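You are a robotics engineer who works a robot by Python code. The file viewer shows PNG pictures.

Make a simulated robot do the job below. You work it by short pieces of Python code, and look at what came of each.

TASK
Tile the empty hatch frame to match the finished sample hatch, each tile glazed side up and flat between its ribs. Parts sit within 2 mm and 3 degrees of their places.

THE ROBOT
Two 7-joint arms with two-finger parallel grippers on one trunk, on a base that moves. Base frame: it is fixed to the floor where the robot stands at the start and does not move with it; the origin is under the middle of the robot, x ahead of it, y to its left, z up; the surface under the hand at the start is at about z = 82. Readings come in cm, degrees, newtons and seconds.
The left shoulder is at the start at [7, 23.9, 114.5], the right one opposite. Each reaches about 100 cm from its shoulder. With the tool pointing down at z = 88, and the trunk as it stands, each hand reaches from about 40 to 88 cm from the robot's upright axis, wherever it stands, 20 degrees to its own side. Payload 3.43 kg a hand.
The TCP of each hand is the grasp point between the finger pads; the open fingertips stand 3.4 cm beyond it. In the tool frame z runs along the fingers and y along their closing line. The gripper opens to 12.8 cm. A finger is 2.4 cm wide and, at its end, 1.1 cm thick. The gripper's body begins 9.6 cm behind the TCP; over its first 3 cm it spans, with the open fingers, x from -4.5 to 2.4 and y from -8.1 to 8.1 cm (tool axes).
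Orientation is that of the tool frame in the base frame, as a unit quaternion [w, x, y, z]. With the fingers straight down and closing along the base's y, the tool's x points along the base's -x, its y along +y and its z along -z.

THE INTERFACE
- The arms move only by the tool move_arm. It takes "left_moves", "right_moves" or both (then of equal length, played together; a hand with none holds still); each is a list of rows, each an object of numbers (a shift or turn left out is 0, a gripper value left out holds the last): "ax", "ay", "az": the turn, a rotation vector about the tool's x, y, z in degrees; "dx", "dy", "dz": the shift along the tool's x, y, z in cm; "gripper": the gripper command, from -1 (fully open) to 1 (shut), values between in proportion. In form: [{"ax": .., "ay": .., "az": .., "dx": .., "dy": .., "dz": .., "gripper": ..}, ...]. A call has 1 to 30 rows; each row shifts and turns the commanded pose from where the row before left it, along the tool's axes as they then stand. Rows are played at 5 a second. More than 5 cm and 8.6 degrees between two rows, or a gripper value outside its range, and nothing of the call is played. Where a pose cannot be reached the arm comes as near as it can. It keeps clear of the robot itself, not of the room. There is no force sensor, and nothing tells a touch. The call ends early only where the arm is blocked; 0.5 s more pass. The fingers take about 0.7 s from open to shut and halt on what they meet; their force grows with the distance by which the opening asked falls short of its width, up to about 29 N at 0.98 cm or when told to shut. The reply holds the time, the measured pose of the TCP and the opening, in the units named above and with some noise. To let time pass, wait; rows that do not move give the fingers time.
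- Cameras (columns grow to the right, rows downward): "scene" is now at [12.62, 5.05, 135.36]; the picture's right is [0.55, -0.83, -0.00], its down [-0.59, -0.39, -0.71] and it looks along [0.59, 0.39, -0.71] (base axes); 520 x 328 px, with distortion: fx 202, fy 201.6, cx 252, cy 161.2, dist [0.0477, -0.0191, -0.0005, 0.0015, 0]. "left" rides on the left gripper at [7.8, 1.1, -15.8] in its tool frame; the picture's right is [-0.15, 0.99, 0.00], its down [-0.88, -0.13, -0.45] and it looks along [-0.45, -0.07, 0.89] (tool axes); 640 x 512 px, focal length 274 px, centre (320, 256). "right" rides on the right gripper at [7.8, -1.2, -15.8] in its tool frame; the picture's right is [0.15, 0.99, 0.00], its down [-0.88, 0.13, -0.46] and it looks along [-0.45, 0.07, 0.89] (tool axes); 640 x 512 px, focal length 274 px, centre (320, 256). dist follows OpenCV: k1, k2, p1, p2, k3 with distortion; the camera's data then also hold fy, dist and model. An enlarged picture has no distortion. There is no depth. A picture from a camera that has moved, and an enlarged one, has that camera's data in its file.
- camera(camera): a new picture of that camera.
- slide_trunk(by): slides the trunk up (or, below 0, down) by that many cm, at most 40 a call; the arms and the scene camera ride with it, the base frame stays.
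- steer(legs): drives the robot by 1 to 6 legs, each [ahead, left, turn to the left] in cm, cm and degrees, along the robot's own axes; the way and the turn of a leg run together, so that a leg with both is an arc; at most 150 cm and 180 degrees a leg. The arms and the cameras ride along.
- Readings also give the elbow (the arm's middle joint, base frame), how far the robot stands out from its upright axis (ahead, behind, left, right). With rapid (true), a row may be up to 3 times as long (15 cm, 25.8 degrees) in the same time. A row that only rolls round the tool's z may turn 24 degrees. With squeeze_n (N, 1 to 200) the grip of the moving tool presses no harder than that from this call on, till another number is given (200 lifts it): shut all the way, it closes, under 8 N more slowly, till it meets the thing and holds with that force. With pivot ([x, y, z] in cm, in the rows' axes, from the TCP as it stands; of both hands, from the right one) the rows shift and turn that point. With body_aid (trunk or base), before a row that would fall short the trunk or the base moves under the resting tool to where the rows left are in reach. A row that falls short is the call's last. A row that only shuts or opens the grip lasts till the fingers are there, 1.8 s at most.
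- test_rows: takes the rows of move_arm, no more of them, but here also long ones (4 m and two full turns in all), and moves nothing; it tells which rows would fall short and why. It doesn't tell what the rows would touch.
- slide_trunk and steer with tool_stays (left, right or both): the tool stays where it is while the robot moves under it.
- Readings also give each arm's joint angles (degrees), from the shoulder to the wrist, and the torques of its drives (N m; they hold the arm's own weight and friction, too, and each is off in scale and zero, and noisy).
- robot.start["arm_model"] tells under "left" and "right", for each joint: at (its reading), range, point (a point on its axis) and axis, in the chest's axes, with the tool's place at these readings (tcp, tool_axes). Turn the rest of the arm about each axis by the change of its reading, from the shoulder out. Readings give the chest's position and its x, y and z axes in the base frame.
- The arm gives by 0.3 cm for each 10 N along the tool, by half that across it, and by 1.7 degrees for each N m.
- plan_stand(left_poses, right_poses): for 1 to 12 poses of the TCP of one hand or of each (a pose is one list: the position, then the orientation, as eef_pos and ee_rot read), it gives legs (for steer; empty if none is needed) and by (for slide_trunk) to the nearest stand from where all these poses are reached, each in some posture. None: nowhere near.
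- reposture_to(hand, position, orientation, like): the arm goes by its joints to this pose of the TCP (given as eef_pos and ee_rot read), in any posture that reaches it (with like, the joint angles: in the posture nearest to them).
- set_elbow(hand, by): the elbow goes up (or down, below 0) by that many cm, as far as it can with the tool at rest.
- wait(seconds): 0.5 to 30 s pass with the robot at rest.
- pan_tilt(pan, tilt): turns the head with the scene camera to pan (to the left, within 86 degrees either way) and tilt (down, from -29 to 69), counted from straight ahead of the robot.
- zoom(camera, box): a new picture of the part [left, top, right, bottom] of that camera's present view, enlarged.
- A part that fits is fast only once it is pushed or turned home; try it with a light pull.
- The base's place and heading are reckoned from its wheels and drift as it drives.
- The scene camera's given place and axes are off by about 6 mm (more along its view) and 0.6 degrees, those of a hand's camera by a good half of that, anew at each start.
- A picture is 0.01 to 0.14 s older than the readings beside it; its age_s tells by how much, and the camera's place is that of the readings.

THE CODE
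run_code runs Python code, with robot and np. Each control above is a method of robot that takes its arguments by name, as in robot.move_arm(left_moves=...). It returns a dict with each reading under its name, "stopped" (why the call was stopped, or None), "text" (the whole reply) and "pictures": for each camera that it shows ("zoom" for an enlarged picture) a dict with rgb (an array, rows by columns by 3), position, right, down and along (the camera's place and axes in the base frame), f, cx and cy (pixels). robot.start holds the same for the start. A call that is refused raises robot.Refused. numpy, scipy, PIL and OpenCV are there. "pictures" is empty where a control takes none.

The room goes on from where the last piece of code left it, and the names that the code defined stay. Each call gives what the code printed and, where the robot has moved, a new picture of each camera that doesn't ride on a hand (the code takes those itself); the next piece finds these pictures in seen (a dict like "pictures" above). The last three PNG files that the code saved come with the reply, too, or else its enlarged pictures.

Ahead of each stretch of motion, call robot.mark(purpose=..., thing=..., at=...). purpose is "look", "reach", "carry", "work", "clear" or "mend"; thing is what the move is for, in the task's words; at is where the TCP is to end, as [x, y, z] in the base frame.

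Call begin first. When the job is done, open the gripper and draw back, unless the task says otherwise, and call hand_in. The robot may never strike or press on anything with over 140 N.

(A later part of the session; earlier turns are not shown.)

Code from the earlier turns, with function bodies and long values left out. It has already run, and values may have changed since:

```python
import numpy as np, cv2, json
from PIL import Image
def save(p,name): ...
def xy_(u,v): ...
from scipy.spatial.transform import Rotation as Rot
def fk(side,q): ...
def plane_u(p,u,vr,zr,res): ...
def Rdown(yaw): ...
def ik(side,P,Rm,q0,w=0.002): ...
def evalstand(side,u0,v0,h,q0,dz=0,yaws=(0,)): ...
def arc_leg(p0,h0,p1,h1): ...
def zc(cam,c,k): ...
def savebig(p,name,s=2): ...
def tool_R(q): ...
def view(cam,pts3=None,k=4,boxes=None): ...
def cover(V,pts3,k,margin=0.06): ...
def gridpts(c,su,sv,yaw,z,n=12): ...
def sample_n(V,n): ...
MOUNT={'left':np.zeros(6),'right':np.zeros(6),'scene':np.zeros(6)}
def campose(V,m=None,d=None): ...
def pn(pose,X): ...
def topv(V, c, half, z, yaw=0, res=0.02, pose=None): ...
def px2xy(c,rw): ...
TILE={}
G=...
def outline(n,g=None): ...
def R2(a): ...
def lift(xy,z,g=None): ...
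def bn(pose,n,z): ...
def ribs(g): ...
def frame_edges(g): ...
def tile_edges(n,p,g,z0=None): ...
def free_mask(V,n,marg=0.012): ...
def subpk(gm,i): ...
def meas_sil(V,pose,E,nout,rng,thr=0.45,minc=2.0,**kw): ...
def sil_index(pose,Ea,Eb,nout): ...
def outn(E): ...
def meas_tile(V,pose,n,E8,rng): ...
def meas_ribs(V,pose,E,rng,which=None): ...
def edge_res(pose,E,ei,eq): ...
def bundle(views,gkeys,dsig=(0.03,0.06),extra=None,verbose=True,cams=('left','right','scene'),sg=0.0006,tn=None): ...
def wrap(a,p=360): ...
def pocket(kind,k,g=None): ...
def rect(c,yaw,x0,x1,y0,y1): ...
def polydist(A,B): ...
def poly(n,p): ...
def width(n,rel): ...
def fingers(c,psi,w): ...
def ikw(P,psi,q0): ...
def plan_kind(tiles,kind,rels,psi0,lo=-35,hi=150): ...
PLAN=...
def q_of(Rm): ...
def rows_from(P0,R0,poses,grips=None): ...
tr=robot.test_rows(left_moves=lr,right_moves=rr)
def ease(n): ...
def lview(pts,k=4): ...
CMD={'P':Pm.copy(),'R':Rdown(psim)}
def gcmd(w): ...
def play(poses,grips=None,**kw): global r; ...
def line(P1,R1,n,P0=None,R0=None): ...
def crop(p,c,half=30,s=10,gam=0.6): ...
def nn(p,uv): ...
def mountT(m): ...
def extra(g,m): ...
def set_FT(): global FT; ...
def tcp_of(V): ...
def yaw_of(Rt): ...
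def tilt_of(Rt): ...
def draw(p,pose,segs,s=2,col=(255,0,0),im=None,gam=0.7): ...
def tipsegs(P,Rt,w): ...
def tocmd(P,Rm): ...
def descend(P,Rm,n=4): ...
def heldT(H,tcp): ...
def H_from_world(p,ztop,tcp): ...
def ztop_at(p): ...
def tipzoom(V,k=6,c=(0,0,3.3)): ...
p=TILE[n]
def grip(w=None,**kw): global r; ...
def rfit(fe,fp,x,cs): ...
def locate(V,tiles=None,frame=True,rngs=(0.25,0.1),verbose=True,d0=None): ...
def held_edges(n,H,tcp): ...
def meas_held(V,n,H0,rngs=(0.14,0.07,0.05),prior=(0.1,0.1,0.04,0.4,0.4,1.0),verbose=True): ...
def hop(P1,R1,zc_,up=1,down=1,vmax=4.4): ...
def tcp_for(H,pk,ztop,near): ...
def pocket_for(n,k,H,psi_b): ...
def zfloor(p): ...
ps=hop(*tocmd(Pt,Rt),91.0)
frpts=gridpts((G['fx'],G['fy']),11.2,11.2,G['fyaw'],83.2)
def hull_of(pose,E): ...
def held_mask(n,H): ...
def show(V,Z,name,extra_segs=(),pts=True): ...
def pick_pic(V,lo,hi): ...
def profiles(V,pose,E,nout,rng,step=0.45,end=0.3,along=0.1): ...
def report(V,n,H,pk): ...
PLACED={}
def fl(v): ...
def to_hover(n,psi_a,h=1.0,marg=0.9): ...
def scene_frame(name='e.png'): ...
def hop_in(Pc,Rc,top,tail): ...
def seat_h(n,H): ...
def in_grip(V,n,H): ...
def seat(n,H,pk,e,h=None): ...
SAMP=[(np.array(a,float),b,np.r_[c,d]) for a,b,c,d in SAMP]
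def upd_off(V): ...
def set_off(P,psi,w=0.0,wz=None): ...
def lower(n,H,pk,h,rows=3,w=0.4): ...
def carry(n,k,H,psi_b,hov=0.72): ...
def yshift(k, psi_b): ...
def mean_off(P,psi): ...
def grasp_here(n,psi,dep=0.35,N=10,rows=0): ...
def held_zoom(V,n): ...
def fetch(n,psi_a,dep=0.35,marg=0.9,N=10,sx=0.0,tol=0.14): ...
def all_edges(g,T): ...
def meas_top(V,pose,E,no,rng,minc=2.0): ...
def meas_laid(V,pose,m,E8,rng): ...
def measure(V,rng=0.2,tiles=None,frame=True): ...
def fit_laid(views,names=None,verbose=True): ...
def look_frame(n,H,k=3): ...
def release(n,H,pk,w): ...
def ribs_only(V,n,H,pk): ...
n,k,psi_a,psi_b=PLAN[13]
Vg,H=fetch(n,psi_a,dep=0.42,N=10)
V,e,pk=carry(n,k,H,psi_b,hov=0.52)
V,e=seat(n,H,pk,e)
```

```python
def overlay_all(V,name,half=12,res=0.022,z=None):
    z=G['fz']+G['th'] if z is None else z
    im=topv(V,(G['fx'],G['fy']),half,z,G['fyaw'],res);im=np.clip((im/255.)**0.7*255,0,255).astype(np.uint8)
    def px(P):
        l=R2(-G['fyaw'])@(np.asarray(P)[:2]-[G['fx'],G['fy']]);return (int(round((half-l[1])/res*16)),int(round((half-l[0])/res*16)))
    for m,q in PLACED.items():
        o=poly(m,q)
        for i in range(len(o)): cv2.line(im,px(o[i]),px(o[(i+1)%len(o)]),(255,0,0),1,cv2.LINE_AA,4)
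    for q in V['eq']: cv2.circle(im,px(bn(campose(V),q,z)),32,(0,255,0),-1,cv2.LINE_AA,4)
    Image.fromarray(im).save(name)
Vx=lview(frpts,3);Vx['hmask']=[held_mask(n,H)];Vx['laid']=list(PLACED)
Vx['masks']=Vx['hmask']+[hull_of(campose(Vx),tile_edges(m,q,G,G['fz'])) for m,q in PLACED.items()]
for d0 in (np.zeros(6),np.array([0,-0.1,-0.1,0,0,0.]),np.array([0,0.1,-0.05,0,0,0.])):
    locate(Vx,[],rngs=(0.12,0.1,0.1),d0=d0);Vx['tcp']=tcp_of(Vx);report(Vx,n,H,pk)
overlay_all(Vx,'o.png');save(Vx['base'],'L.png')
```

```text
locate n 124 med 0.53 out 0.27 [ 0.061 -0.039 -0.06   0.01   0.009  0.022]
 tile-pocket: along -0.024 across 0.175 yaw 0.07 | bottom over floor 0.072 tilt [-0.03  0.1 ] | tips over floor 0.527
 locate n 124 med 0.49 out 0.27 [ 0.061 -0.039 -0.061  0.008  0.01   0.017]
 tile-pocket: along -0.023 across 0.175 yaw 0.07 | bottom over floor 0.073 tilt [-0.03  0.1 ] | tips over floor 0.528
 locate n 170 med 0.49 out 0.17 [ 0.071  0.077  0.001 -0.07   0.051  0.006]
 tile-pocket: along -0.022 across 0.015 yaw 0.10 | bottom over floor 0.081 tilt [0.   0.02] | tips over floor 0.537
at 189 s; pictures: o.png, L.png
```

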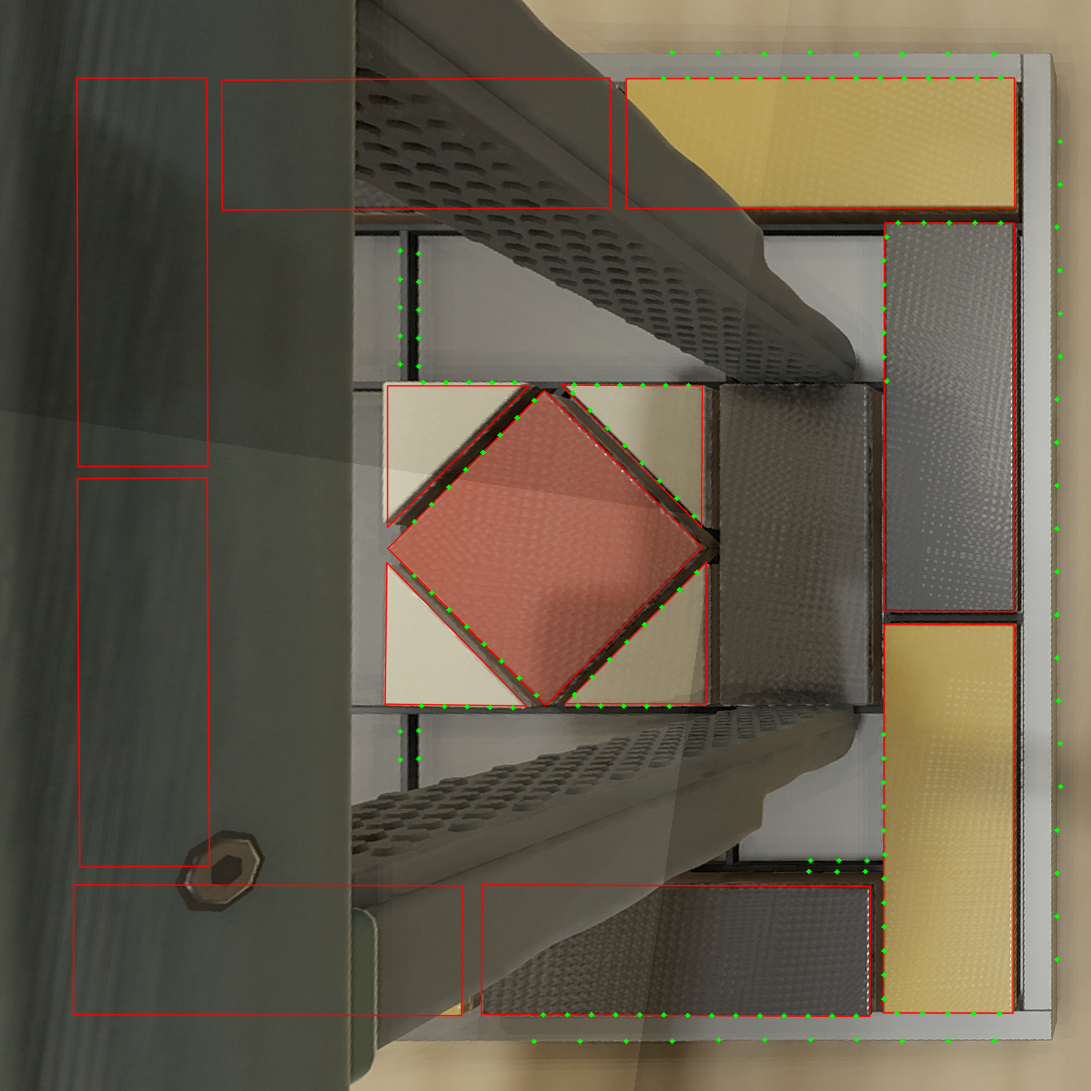

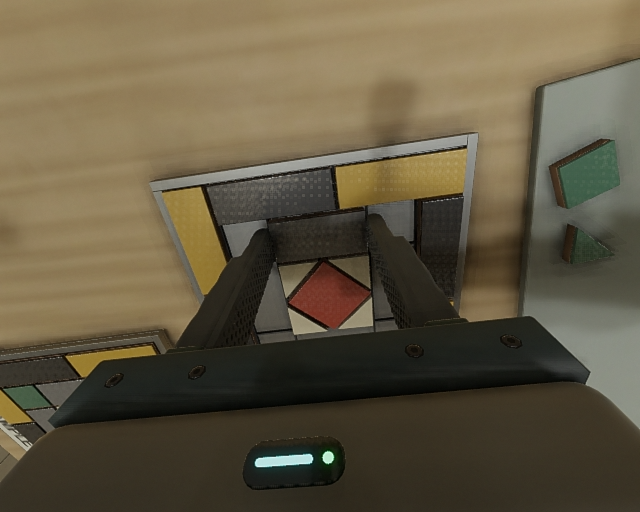

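```python
SAMP.pop();upd_off(Vx)
def d_from_tcp(V,P,Rt):
    c=P+Rt@FT[0];Rc=Rt@FT[1];campose(V);R0=V['R0']
    return np.r_[R0.T@(c-V['base']['position']),np.degrees(Rot.from_matrix(R0.T@Rc).as_rotvec())]-MOUNT['left']
def locate_multi(V):
    m=mean_off(CMD['P'],yaw_of(CMD['R']));dp=d_from_tcp(V,CMD['P']+m[:3],Rot.from_rotvec(np.radians(m[3:])).as_matrix()@CMD['R'])
    E=all_edges(G,TILE);res=[]
    starts=[dp]+[np.array([a,b,-0.05,0,0,0]) for a,b in ((0,0.03),(0.11,0.13),(-0.11,0.13),(0.11,-0.08),(-0.11,-0.08))]
    for d0 in starts:
        locate(V,[],rngs=(0.12,0.1),d0=d0,verbose=False)
        a=abs(edge_res(campose(V),E,V['ei'],V['eq']));res.append(((a<0.001).sum(),V['d'].copy()))
    res.sort(key=lambda z:-z[0]);print(' inliers',[int(z[0]) for z in res])
    locate(V,[],rngs=(0.1,),d0=res[0][1])
def look_frame(n,H,k=3):
    V=lview(frpts,k);V['hmask']=[held_mask(n,H)];V['laid']=list(PLACED)
    V['masks']=V['hmask']+[hull_of(campose(V),tile_edges(m,q,G,G['fz'])) for m,q in PLACED.items()]
    locate_multi(V);upd_off(V);V['masks']=[];V['Z']=held_zoom(V,n);return V
release(n,H,pk,7.95)
n,k,psi_a,psi_b=PLAN[14]
Vg,H=fetch(n,psi_a,dep=0.42,N=10)
V,e,pk=carry(n,k,H,psi_b,hov=0.52);print(in_grip(V,n,H).round(3))
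```

```text
tcp [93.529 25.632 86.659] yaw 101.23 tilt [-0.14  0.31] | off [-0.004  0.159  0.307] [-0.18 -0.07  0.24]
t 189.4 grip open 7.95 stopped None
 inliers [128, 126, 121, 104, 50, 47]
 locate n 153 med 0.48 out 0.16 [ 0.07   0.003 -0.092 -0.002  0.038  0.062]
 tcp [93.517 25.6   86.562] yaw 101.19 tilt [-0.26  0.39] | off [-0.016  0.127  0.209] [-0.31  0.02  0.2 ]
G1 off [-0.017 -0.028] yaw -0.00 n [13  6  0  6] med 0.09
t 193.3 rows 15 stopped None cmd [62.33 23.33 86.83] err [ 0.   -0.03 -0.09] [-0.08 -0.25  0.34] open 7.95 q [ 72  74 -75 125  84 -90  65]
 locate n 142 med 0.24 out 0.10 [-0.045  0.043  0.086  0.049 -0.119  0.019]
 tcp [62.377 23.496 87.01 ] yaw 91.18 tilt [ 0.1  -0.14] | off [0.051 0.164 0.179] [-0.14 -0.23  0.38]
 open fingers [ 0.026  0.022  2.977 -0.14   0.097 89.667]
t 194.3 grip open 7.02 stopped None
 locate n 87 med 0.16 out 0.07 [-0.071  0.094  0.025  0.005 -0.042  0.011]
 tcp [62.384 23.486 87.048] yaw 90.93 tilt [-0.12 -0.19] | off [0.057 0.154 0.218] [-0.36 -0.28  0.13]
 before closing [ 0.004  0.031  3.015 -0.192 -0.122 89.912]
 held [ 0.033  0.005  2.97  -0.197 -0.151 89.832] n [30, 0, 0, 0, 0, 0, 34, 0] med 0.44 out 0.04
t 198.4 rows 15 stopped None cmd [91.37 36.25 86.91] err [0.1  0.12 0.05] [-0.08 -0.14  0.06] open 7.02 q [ 79  30 -78  92  81 -96  85]
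 inliers [220, 218, 217, 158, 94, 86]
 locate n 319 med 0.40 out 0.27 [ 0.106  0.086 -0.095  0.059  0.006  0.052]
 tcp [91.383 36.445 87.134] yaw 101.17 tilt [-0.06 -0.2 ] | off [0.011 0.197 0.224] [-0.09 -0.09  0.04]
 tile-pocket: along -0.033 across -0.056 yaw -0.14 | bottom over floor 0.513 tilt [ 0.02 -0.05] | tips over floor 1.009
[ 0.004 -0.    -0.036  0.008 -0.081  0.066]
at 198 s; pictures: scene, b.png, c.png, d.png
```

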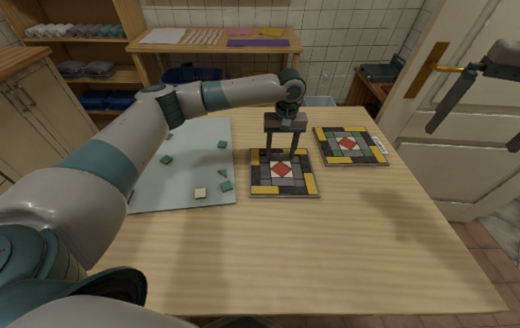

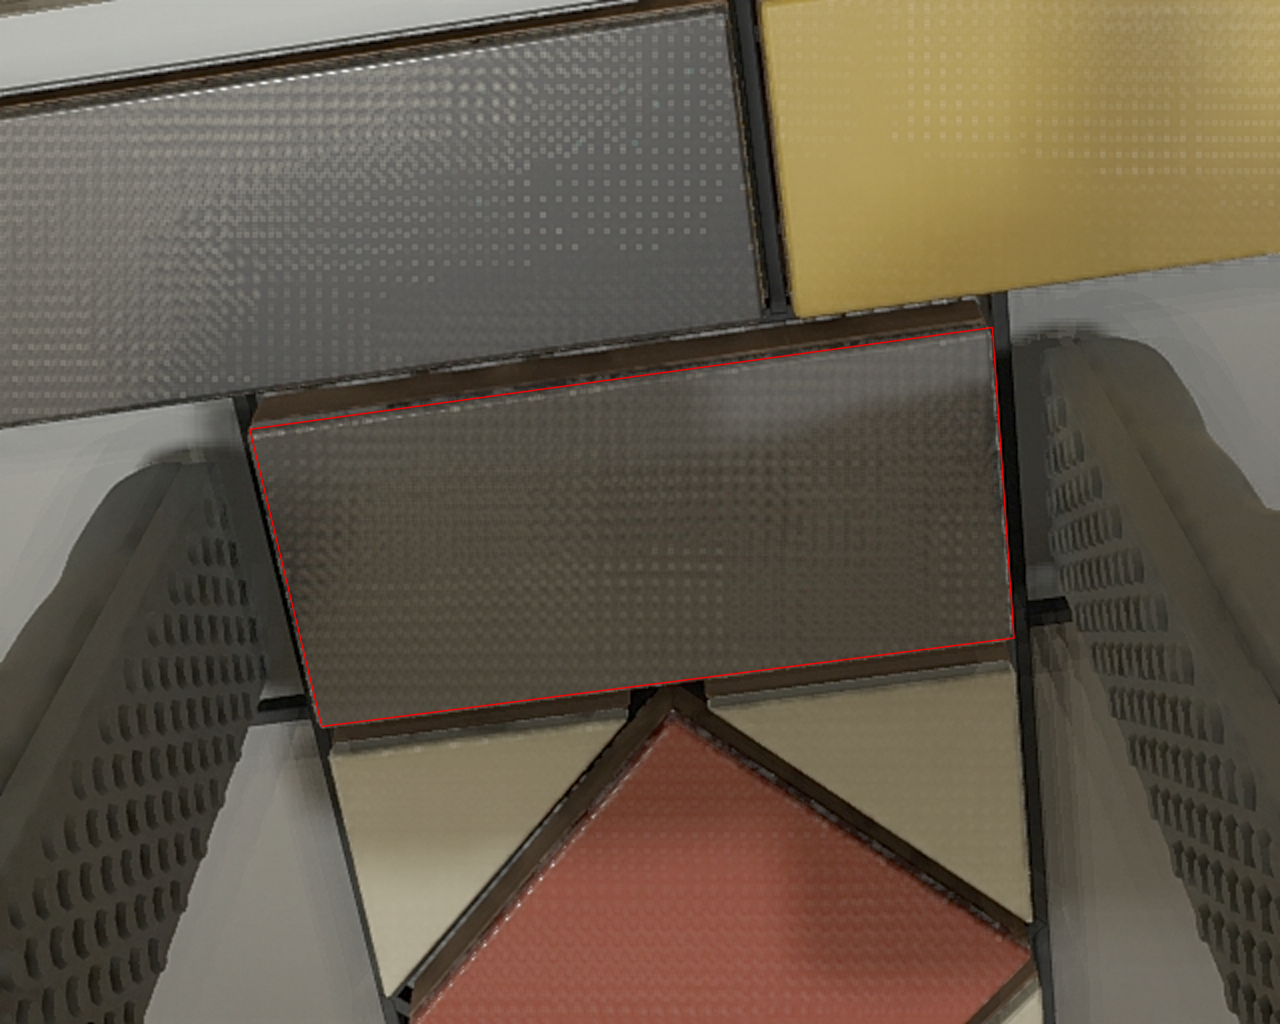

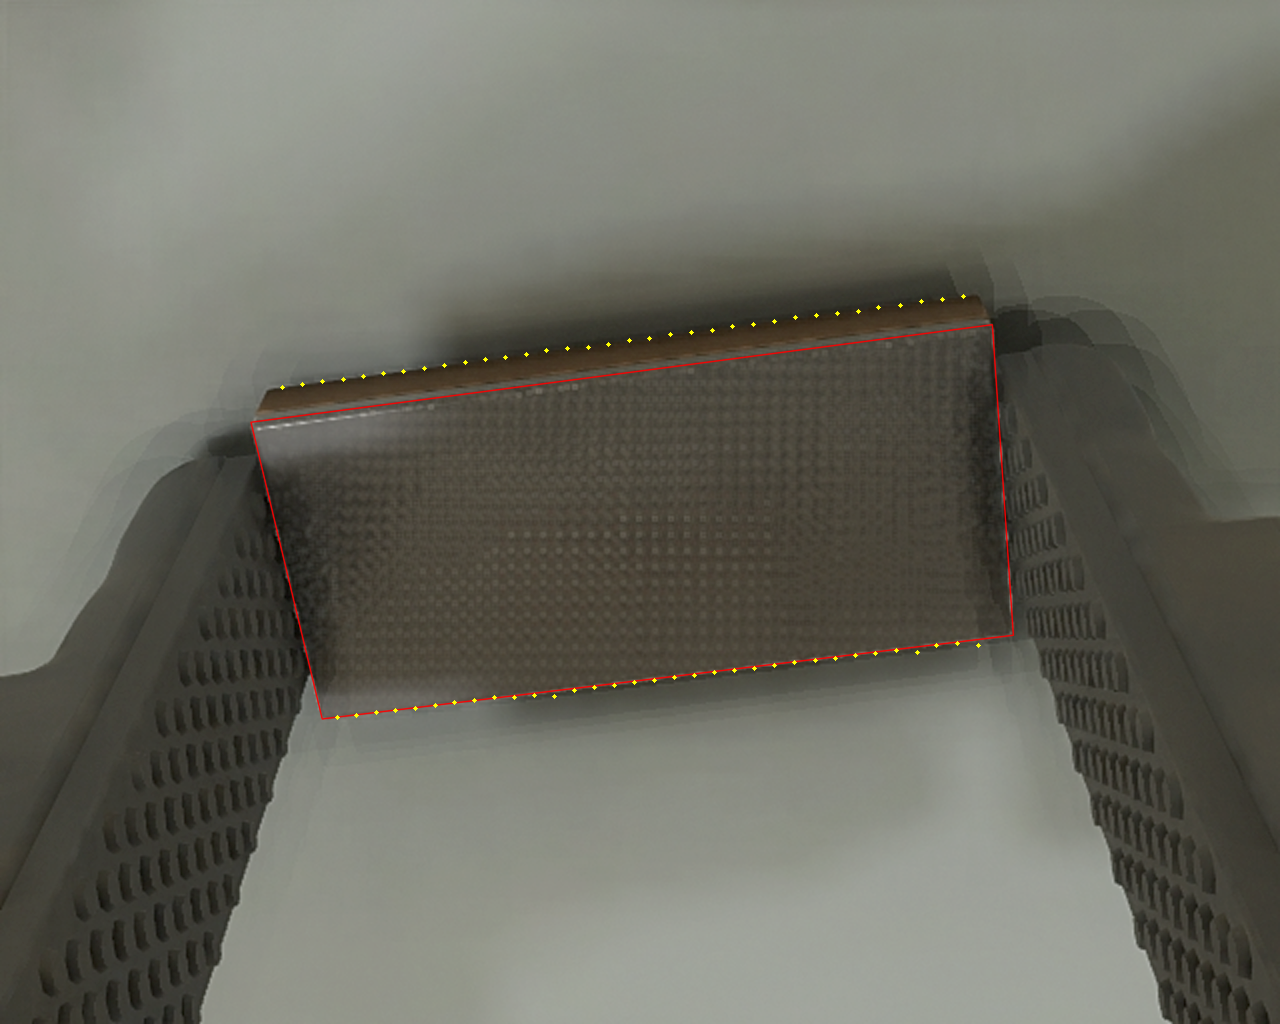

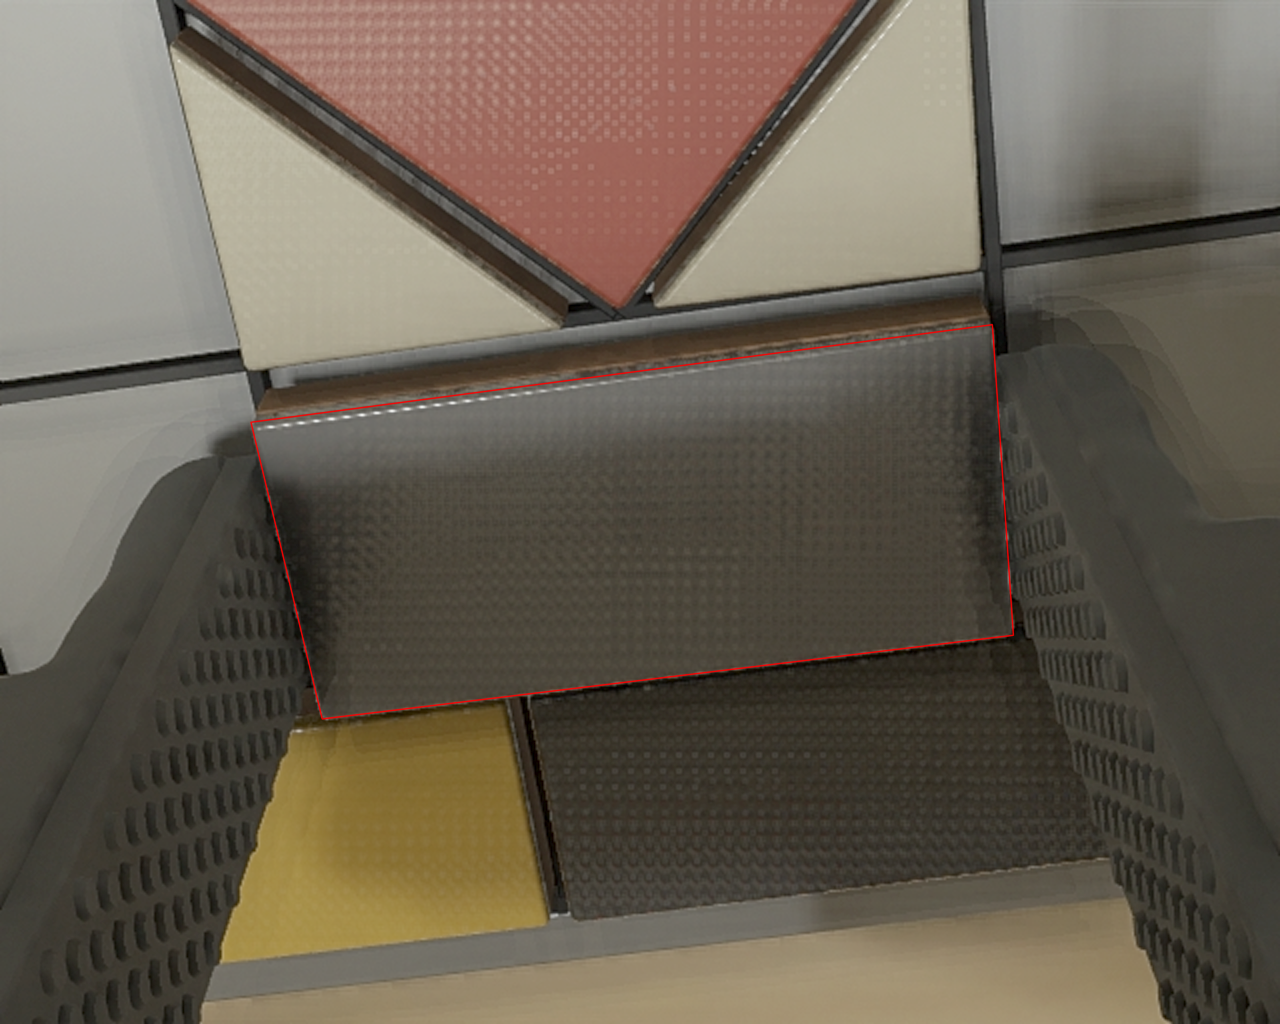

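```python
V,e=seat(n,H,pk,e)
release(n,H,pk,7.95)
n,k,psi_a,psi_b=PLAN[15]
Vg,H=fetch(n,psi_a,dep=0.42,N=10)
V,e,pk=carry(n,k,H,psi_b,hov=0.52);print(in_grip(V,n,H).round(3))
```

```text
step [-0.013 -0.031 -0.465] [-0.02 -0.01  0.06]
t 199.5 rows 3 stopped None cmd [91.36 36.22 86.45] err [0.05 0.08 0.01] [-0.15 -0.06 -0.  ] open 7.02 q [ 79  30 -78  92  80 -96  85]
 inliers [189, 186, 185, 123, 113, 94]
 locate n 270 med 0.40 out 0.28 [-0.039  0.11  -0.041  0.046 -0.035  0.074]
 tcp [91.366 36.355 86.675] yaw 101.18 tilt [-0.08 -0.24] | off [0.007 0.137 0.23 ] [-0.08 -0.12 -0.02]
 tile-pocket: along -0.001 across 0.031 yaw -0.13 | bottom over floor 0.054 tilt [-0.02 -0.03] | tips over floor 0.550
 slip [ 0.   -0.   -0.02 -0.05 -0.04  0.3 ]
t 200.0 grip open 7.94 stopped None
 inliers [185, 184, 183, 138, 114, 106]
 locate n 272 med 0.37 out 0.28 [-0.04   0.099 -0.03   0.033 -0.028  0.072]
 tcp [91.358 36.329 86.665] yaw 101.18 tilt [-0.12 -0.21] | off [-0.001  0.111  0.219] [-0.12 -0.09 -0.02]
G2 off [-0.013  0.016] yaw -0.02 n [13  6  0  6] med 0.17
t 205.2 rows 20 stopped None cmd [39.56 39.05 86.85] err [-0.13  0.05 -0.01] [-0.46  0.19  0.04] open 7.94 q [ 77  74 -78  77  86 -89 -52]
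 locate n 100 med 0.33 out 0.13 [ 0.02   0.067 -0.019  0.029  0.07   0.052]
 tcp [39.672 39.11  87.077] yaw 21.56 tilt [-0.31  0.3 ] | off [0.109 0.058 0.229] [-0.59  0.17  0.04]
 open fingers [  0.01    0.034   3.042  -0.177  -0.396 -89.971]
t 206.7 grip open 7.04 stopped None
 locate n 60 med 0.10 out 0.02 [ 0.035  0.056 -0.016 -0.005  0.041  0.06 ]
 tcp [39.669 39.115 87.105] yaw 21.53 tilt [-0.25  0.2 ] | off [0.106 0.063 0.257] [-0.53  0.07  0.01]
 before closing [  0.015   0.027   3.069  -0.158  -0.279 -89.939]
 held [  0.028   0.005   3.085  -0.166  -0.269 -90.233] n [0, 0, 28, 0, 29, 0, 0, 0] med 0.49 out 0.15
t 211.9 rows 21 stopped None cmd [97.84 31.93 87.05] err [ 0.04  0.21 -0.12] [-0.31 -0.02  0.18] open 7.04 q [ 81  23 -82  94  82 -95   4]
 inliers [263, 261, 257, 169, 115, 93]
 locate n 313 med 0.36 out 0.11 [ 0.024 -0.031 -0.147  0.007  0.017 -0.043]
 tcp [97.89  32.072 87.211] yaw 11.47 tilt [-0.41  0.17] | off [0.047 0.14  0.166] [-0.48 -0.06  0.17]
 tile-pocket: along -0.014 across 0.041 yaw 0.10 | bottom over floor 0.477 tilt [-0.06  0.2 ] | tips over floor 1.087
[ 0.005 -0.    -0.055 -0.021 -0.118  0.174]
at 212 s; pictures: scene, b.png, c.png, d.png
```

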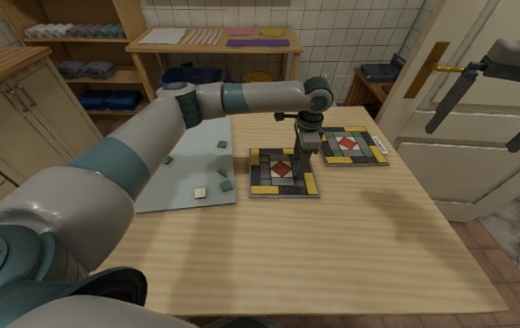

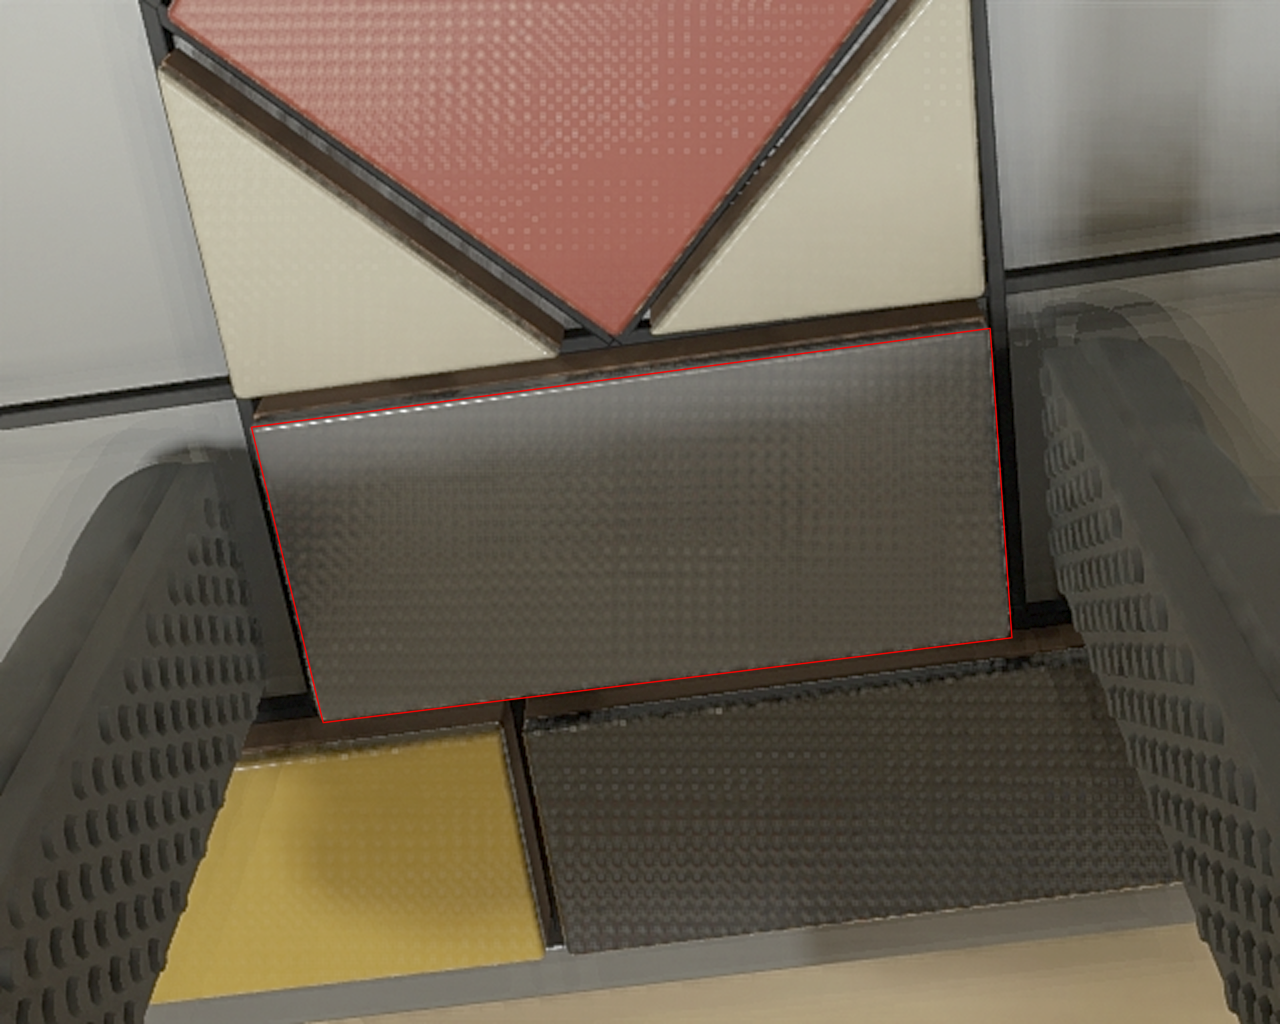

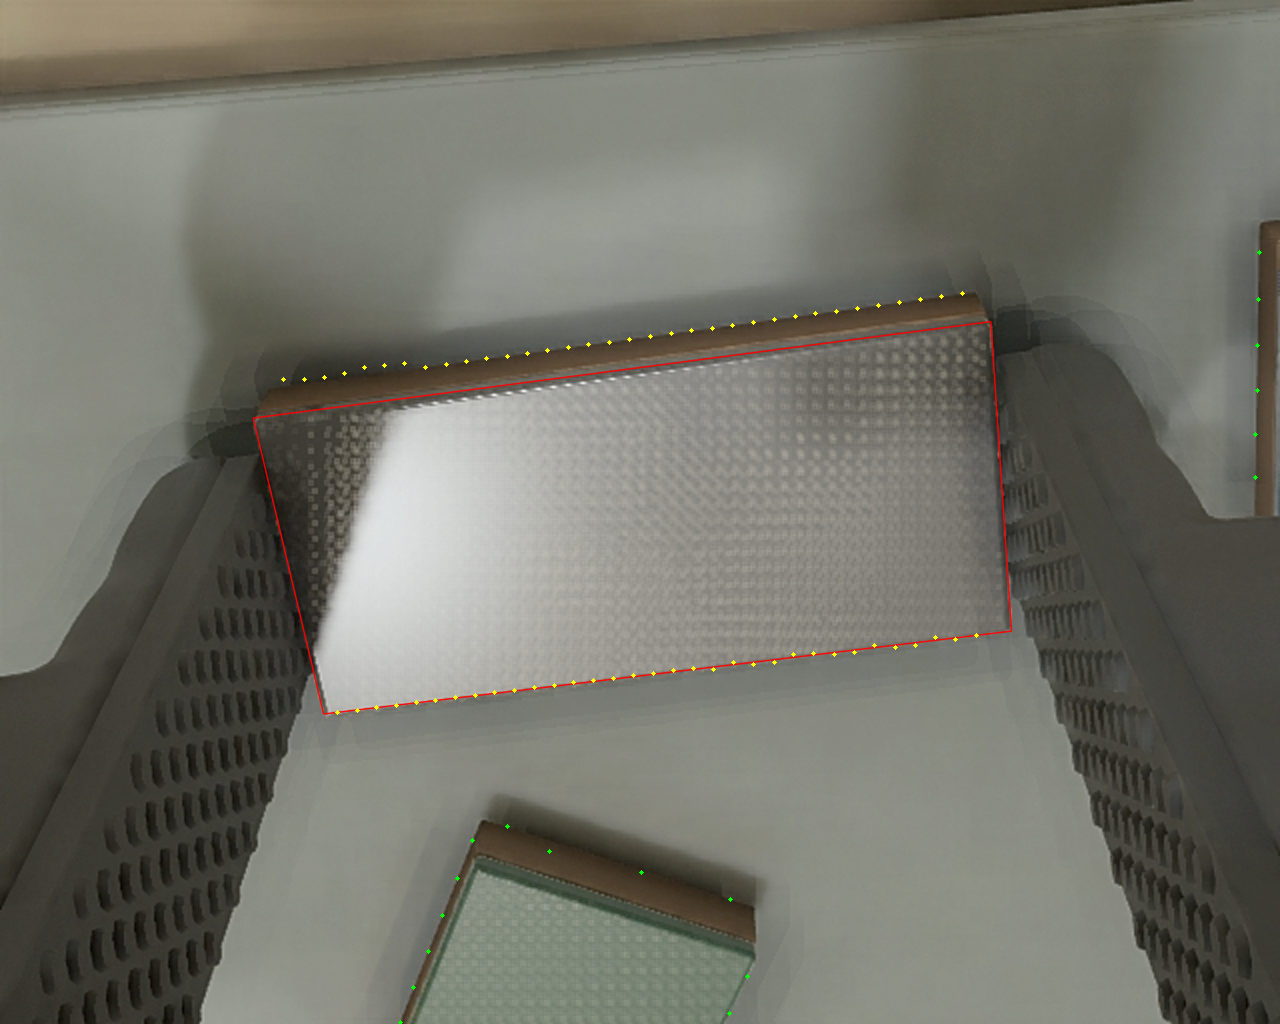

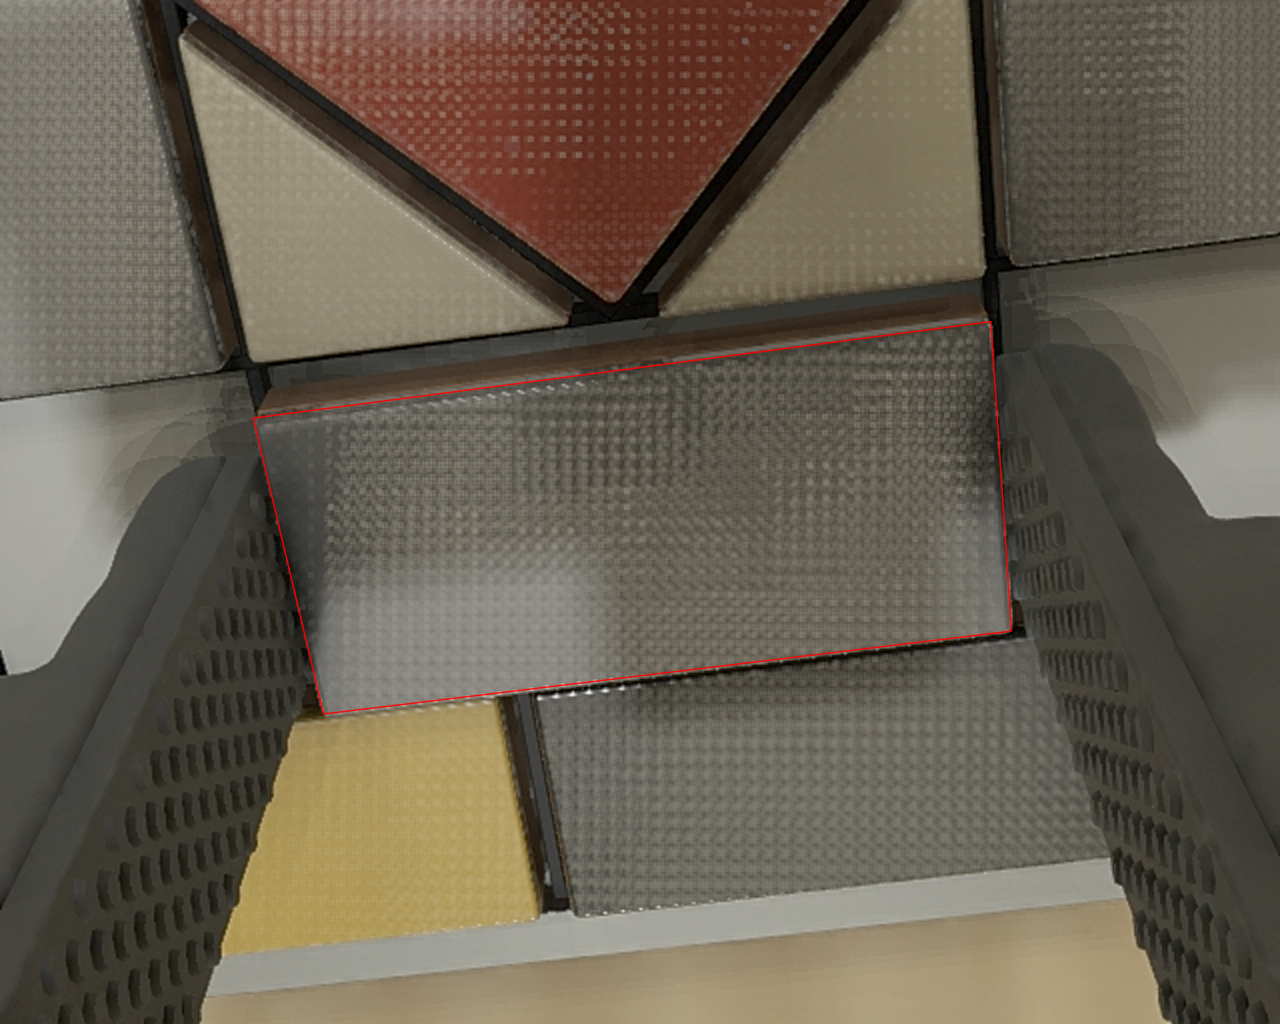

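```python
V,e=seat(n,H,pk,e)
release(n,H,pk,7.95)
n,k,psi_a,psi_b=PLAN[16]
p=TILE[n];ps=hop_in(np.r_[p[:2],86.9],Rdown(14.2),91.0,(2.2,1.3,0.5,0.1,0))
tr=robot.test_rows(left_moves=rows_from(CMD['P'],CMD['R'],ps));print(tr['text'])
assert 'every row' in tr['text']
Vg,H=fetch(n,psi_a,dep=0.42,N=10)
V,e,pk=carry(n,k,H,psi_b,hov=0.52);print(in_grip(V,n,H).round(3))
```

```text
step [-0.019 -0.019 -0.439] [ 0.08  0.03 -0.04]
t 212.8 rows 3 stopped None cmd [97.82 31.91 86.61] err [-0.03  0.11  0.02] [-0.05 -0.02  0.22] open 7.04 q [ 81  23 -82  94  81 -95   5]
 inliers [269, 269, 197, 184, 127, 63]
 locate n 311 med 0.39 out 0.11 [-0.094 -0.076 -0.094  0.003  0.022  0.047]
 tcp [97.851 32.083 86.868] yaw 11.49 tilt [-0.02  0.31] | off [0.027 0.171 0.261] [-0.16  0.05  0.23]
 tile-pocket: along -0.062 across -0.000 yaw 0.11 | bottom over floor 0.133 tilt [ 0.08 -0.2 ] | tips over floor 0.743
 slip [ 0.03 -0.   -0.08 -0.01 -0.18 -0.05]
Traceback (most recent call last):
  File "code61", line 2, in <module>
    V,e=seat(n,H,pk,e)
        ~~~~^^^^^^^^^^
  File "code41", line 19, in seat
    if abs(e[3]-h)>0.08 or max(abs(e[:2]))>0.105: raise RuntimeError('check seat')
                                                  ^^^^^^^^^^^^^^^^^^^^^^^^^^^^^^^^
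RuntimeError: check seat
at 213 s; pictures: scene, d.png
```

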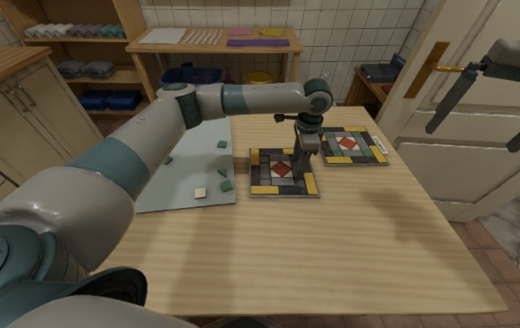

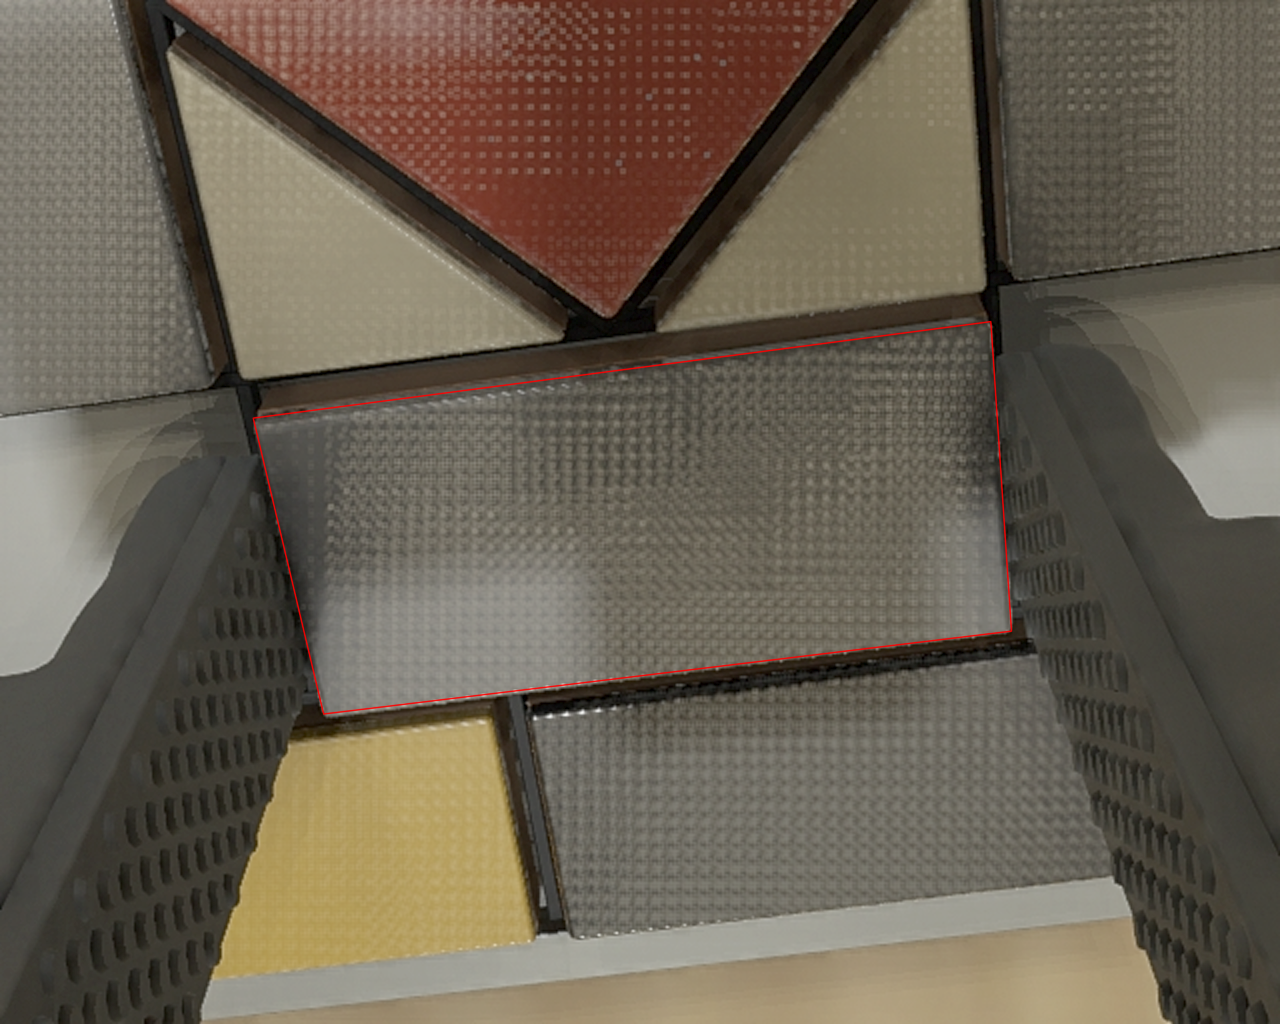

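```python
def seat(n,H,pk,e,h=None):
    h=seat_h(n,H) if h is None else h
    L=outline(n)[:,0].max()
    if abs(e[0])>0.08 or abs(e[1])+abs(np.radians(e[2]))*L>0.09:
        V,e=lower(n,H,pk,0.42,3,0.5)
    V,e=lower(n,H,pk,h,3)
    if e[3]>0.19 or max(abs(e[:2]))>0.105: raise RuntimeError('check seat')
    return V,e
release(n,H,pk,7.95)
n,k,psi_a,psi_b=PLAN[16]
p=TILE[n];ps=hop_in(np.r_[p[:2],86.9],Rdown(14.2),91.0,(2.2,1.3,0.5,0.1,0))
tr=robot.test_rows(left_moves=rows_from(CMD['P'],CMD['R'],ps));print(tr['text'])
assert 'every row' in tr['text']
Vg,H=fetch(n,psi_a,dep=0.42,N=10)
V,e,pk=carry(n,k,H,psi_b,hov=0.52);print(in_grip(V,n,H).round(3))
```

```text
t 213.3 grip open 7.92 stopped None
 inliers [271, 270, 261, 175, 128, 77]
 locate n 314 med 0.40 out 0.11 [-0.088 -0.075 -0.089  0.005  0.017  0.039]
 tcp [97.839 32.056 86.867] yaw 11.49 tilt [-0.07  0.36] | off [0.015 0.143 0.26 ] [-0.21  0.11  0.23]
G4 off [-0.043  0.011] yaw 0.33 n [ 0  6 13  6] med 0.20
every row is in reach
t 218.6 rows 21 stopped None cmd [47.42  9.51 86.8 ] err [-0.08 -0.    0.12] [-0.19  0.03 -0.14] open 7.92 q [ 73 106 -85 137  84 -79 -31]
 locate n 53 med 0.34 out 0.08 [ 0.011 -0.046  0.011  0.02  -0.003 -0.008]
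 tcp [47.521  9.633 87.105] yaw 14.30 tilt [0.04 0.19] | off [0.103 0.119 0.303] [-0.25  0.1   0.03]
 open fingers [  0.02    0.002   3.077   0.089  -0.174 -89.936]
t 219.8 grip open 7.05 stopped None
 locate n 13 med 0.04 out 0.00 [ 0.022  0.061 -0.012 -0.018  0.008  0.013]
 tcp [47.519  9.719 87.074] yaw 14.18 tilt [-0.05  0.03] | off [0.102 0.204 0.272] [-0.34 -0.06 -0.09]
 before closing [  0.046  -0.075   3.046  -0.044  -0.045 -89.813]
 held [  0.019   0.005   3.069  -0.026  -0.03  -89.538] n [0, 0, 32, 0, 22, 0, 0, 0] med 0.47 out 0.19
t 223.7 rows 18 stopped None cmd [87.04 29.78 87.02] err [0.17 0.1  0.04] [-0.04  0.13  0.09] open 7.05 q [ 79  38 -80 108  82 -96   3]
 inliers [135, 132, 131, 78, 49, 27]
 locate n 186 med 0.56 out 0.21 [ 0.067 -0.086 -0.067 -0.015  0.009  0.045]
 tcp [87.105 29.923 87.275] yaw 10.62 tilt [-0.03  0.12] | off [0.06  0.143 0.254] [-0.29  0.12  0.04]
 tile-pocket: along -0.013 across 0.030 yaw -0.06 | bottom over floor 0.556 tilt [0.1 0. ] | tips over floor 1.151
[-0.003 -0.    -0.03  -0.081 -0.066 -0.139]
at 224 s; pictures: scene, b.png, c.png, d.png
```

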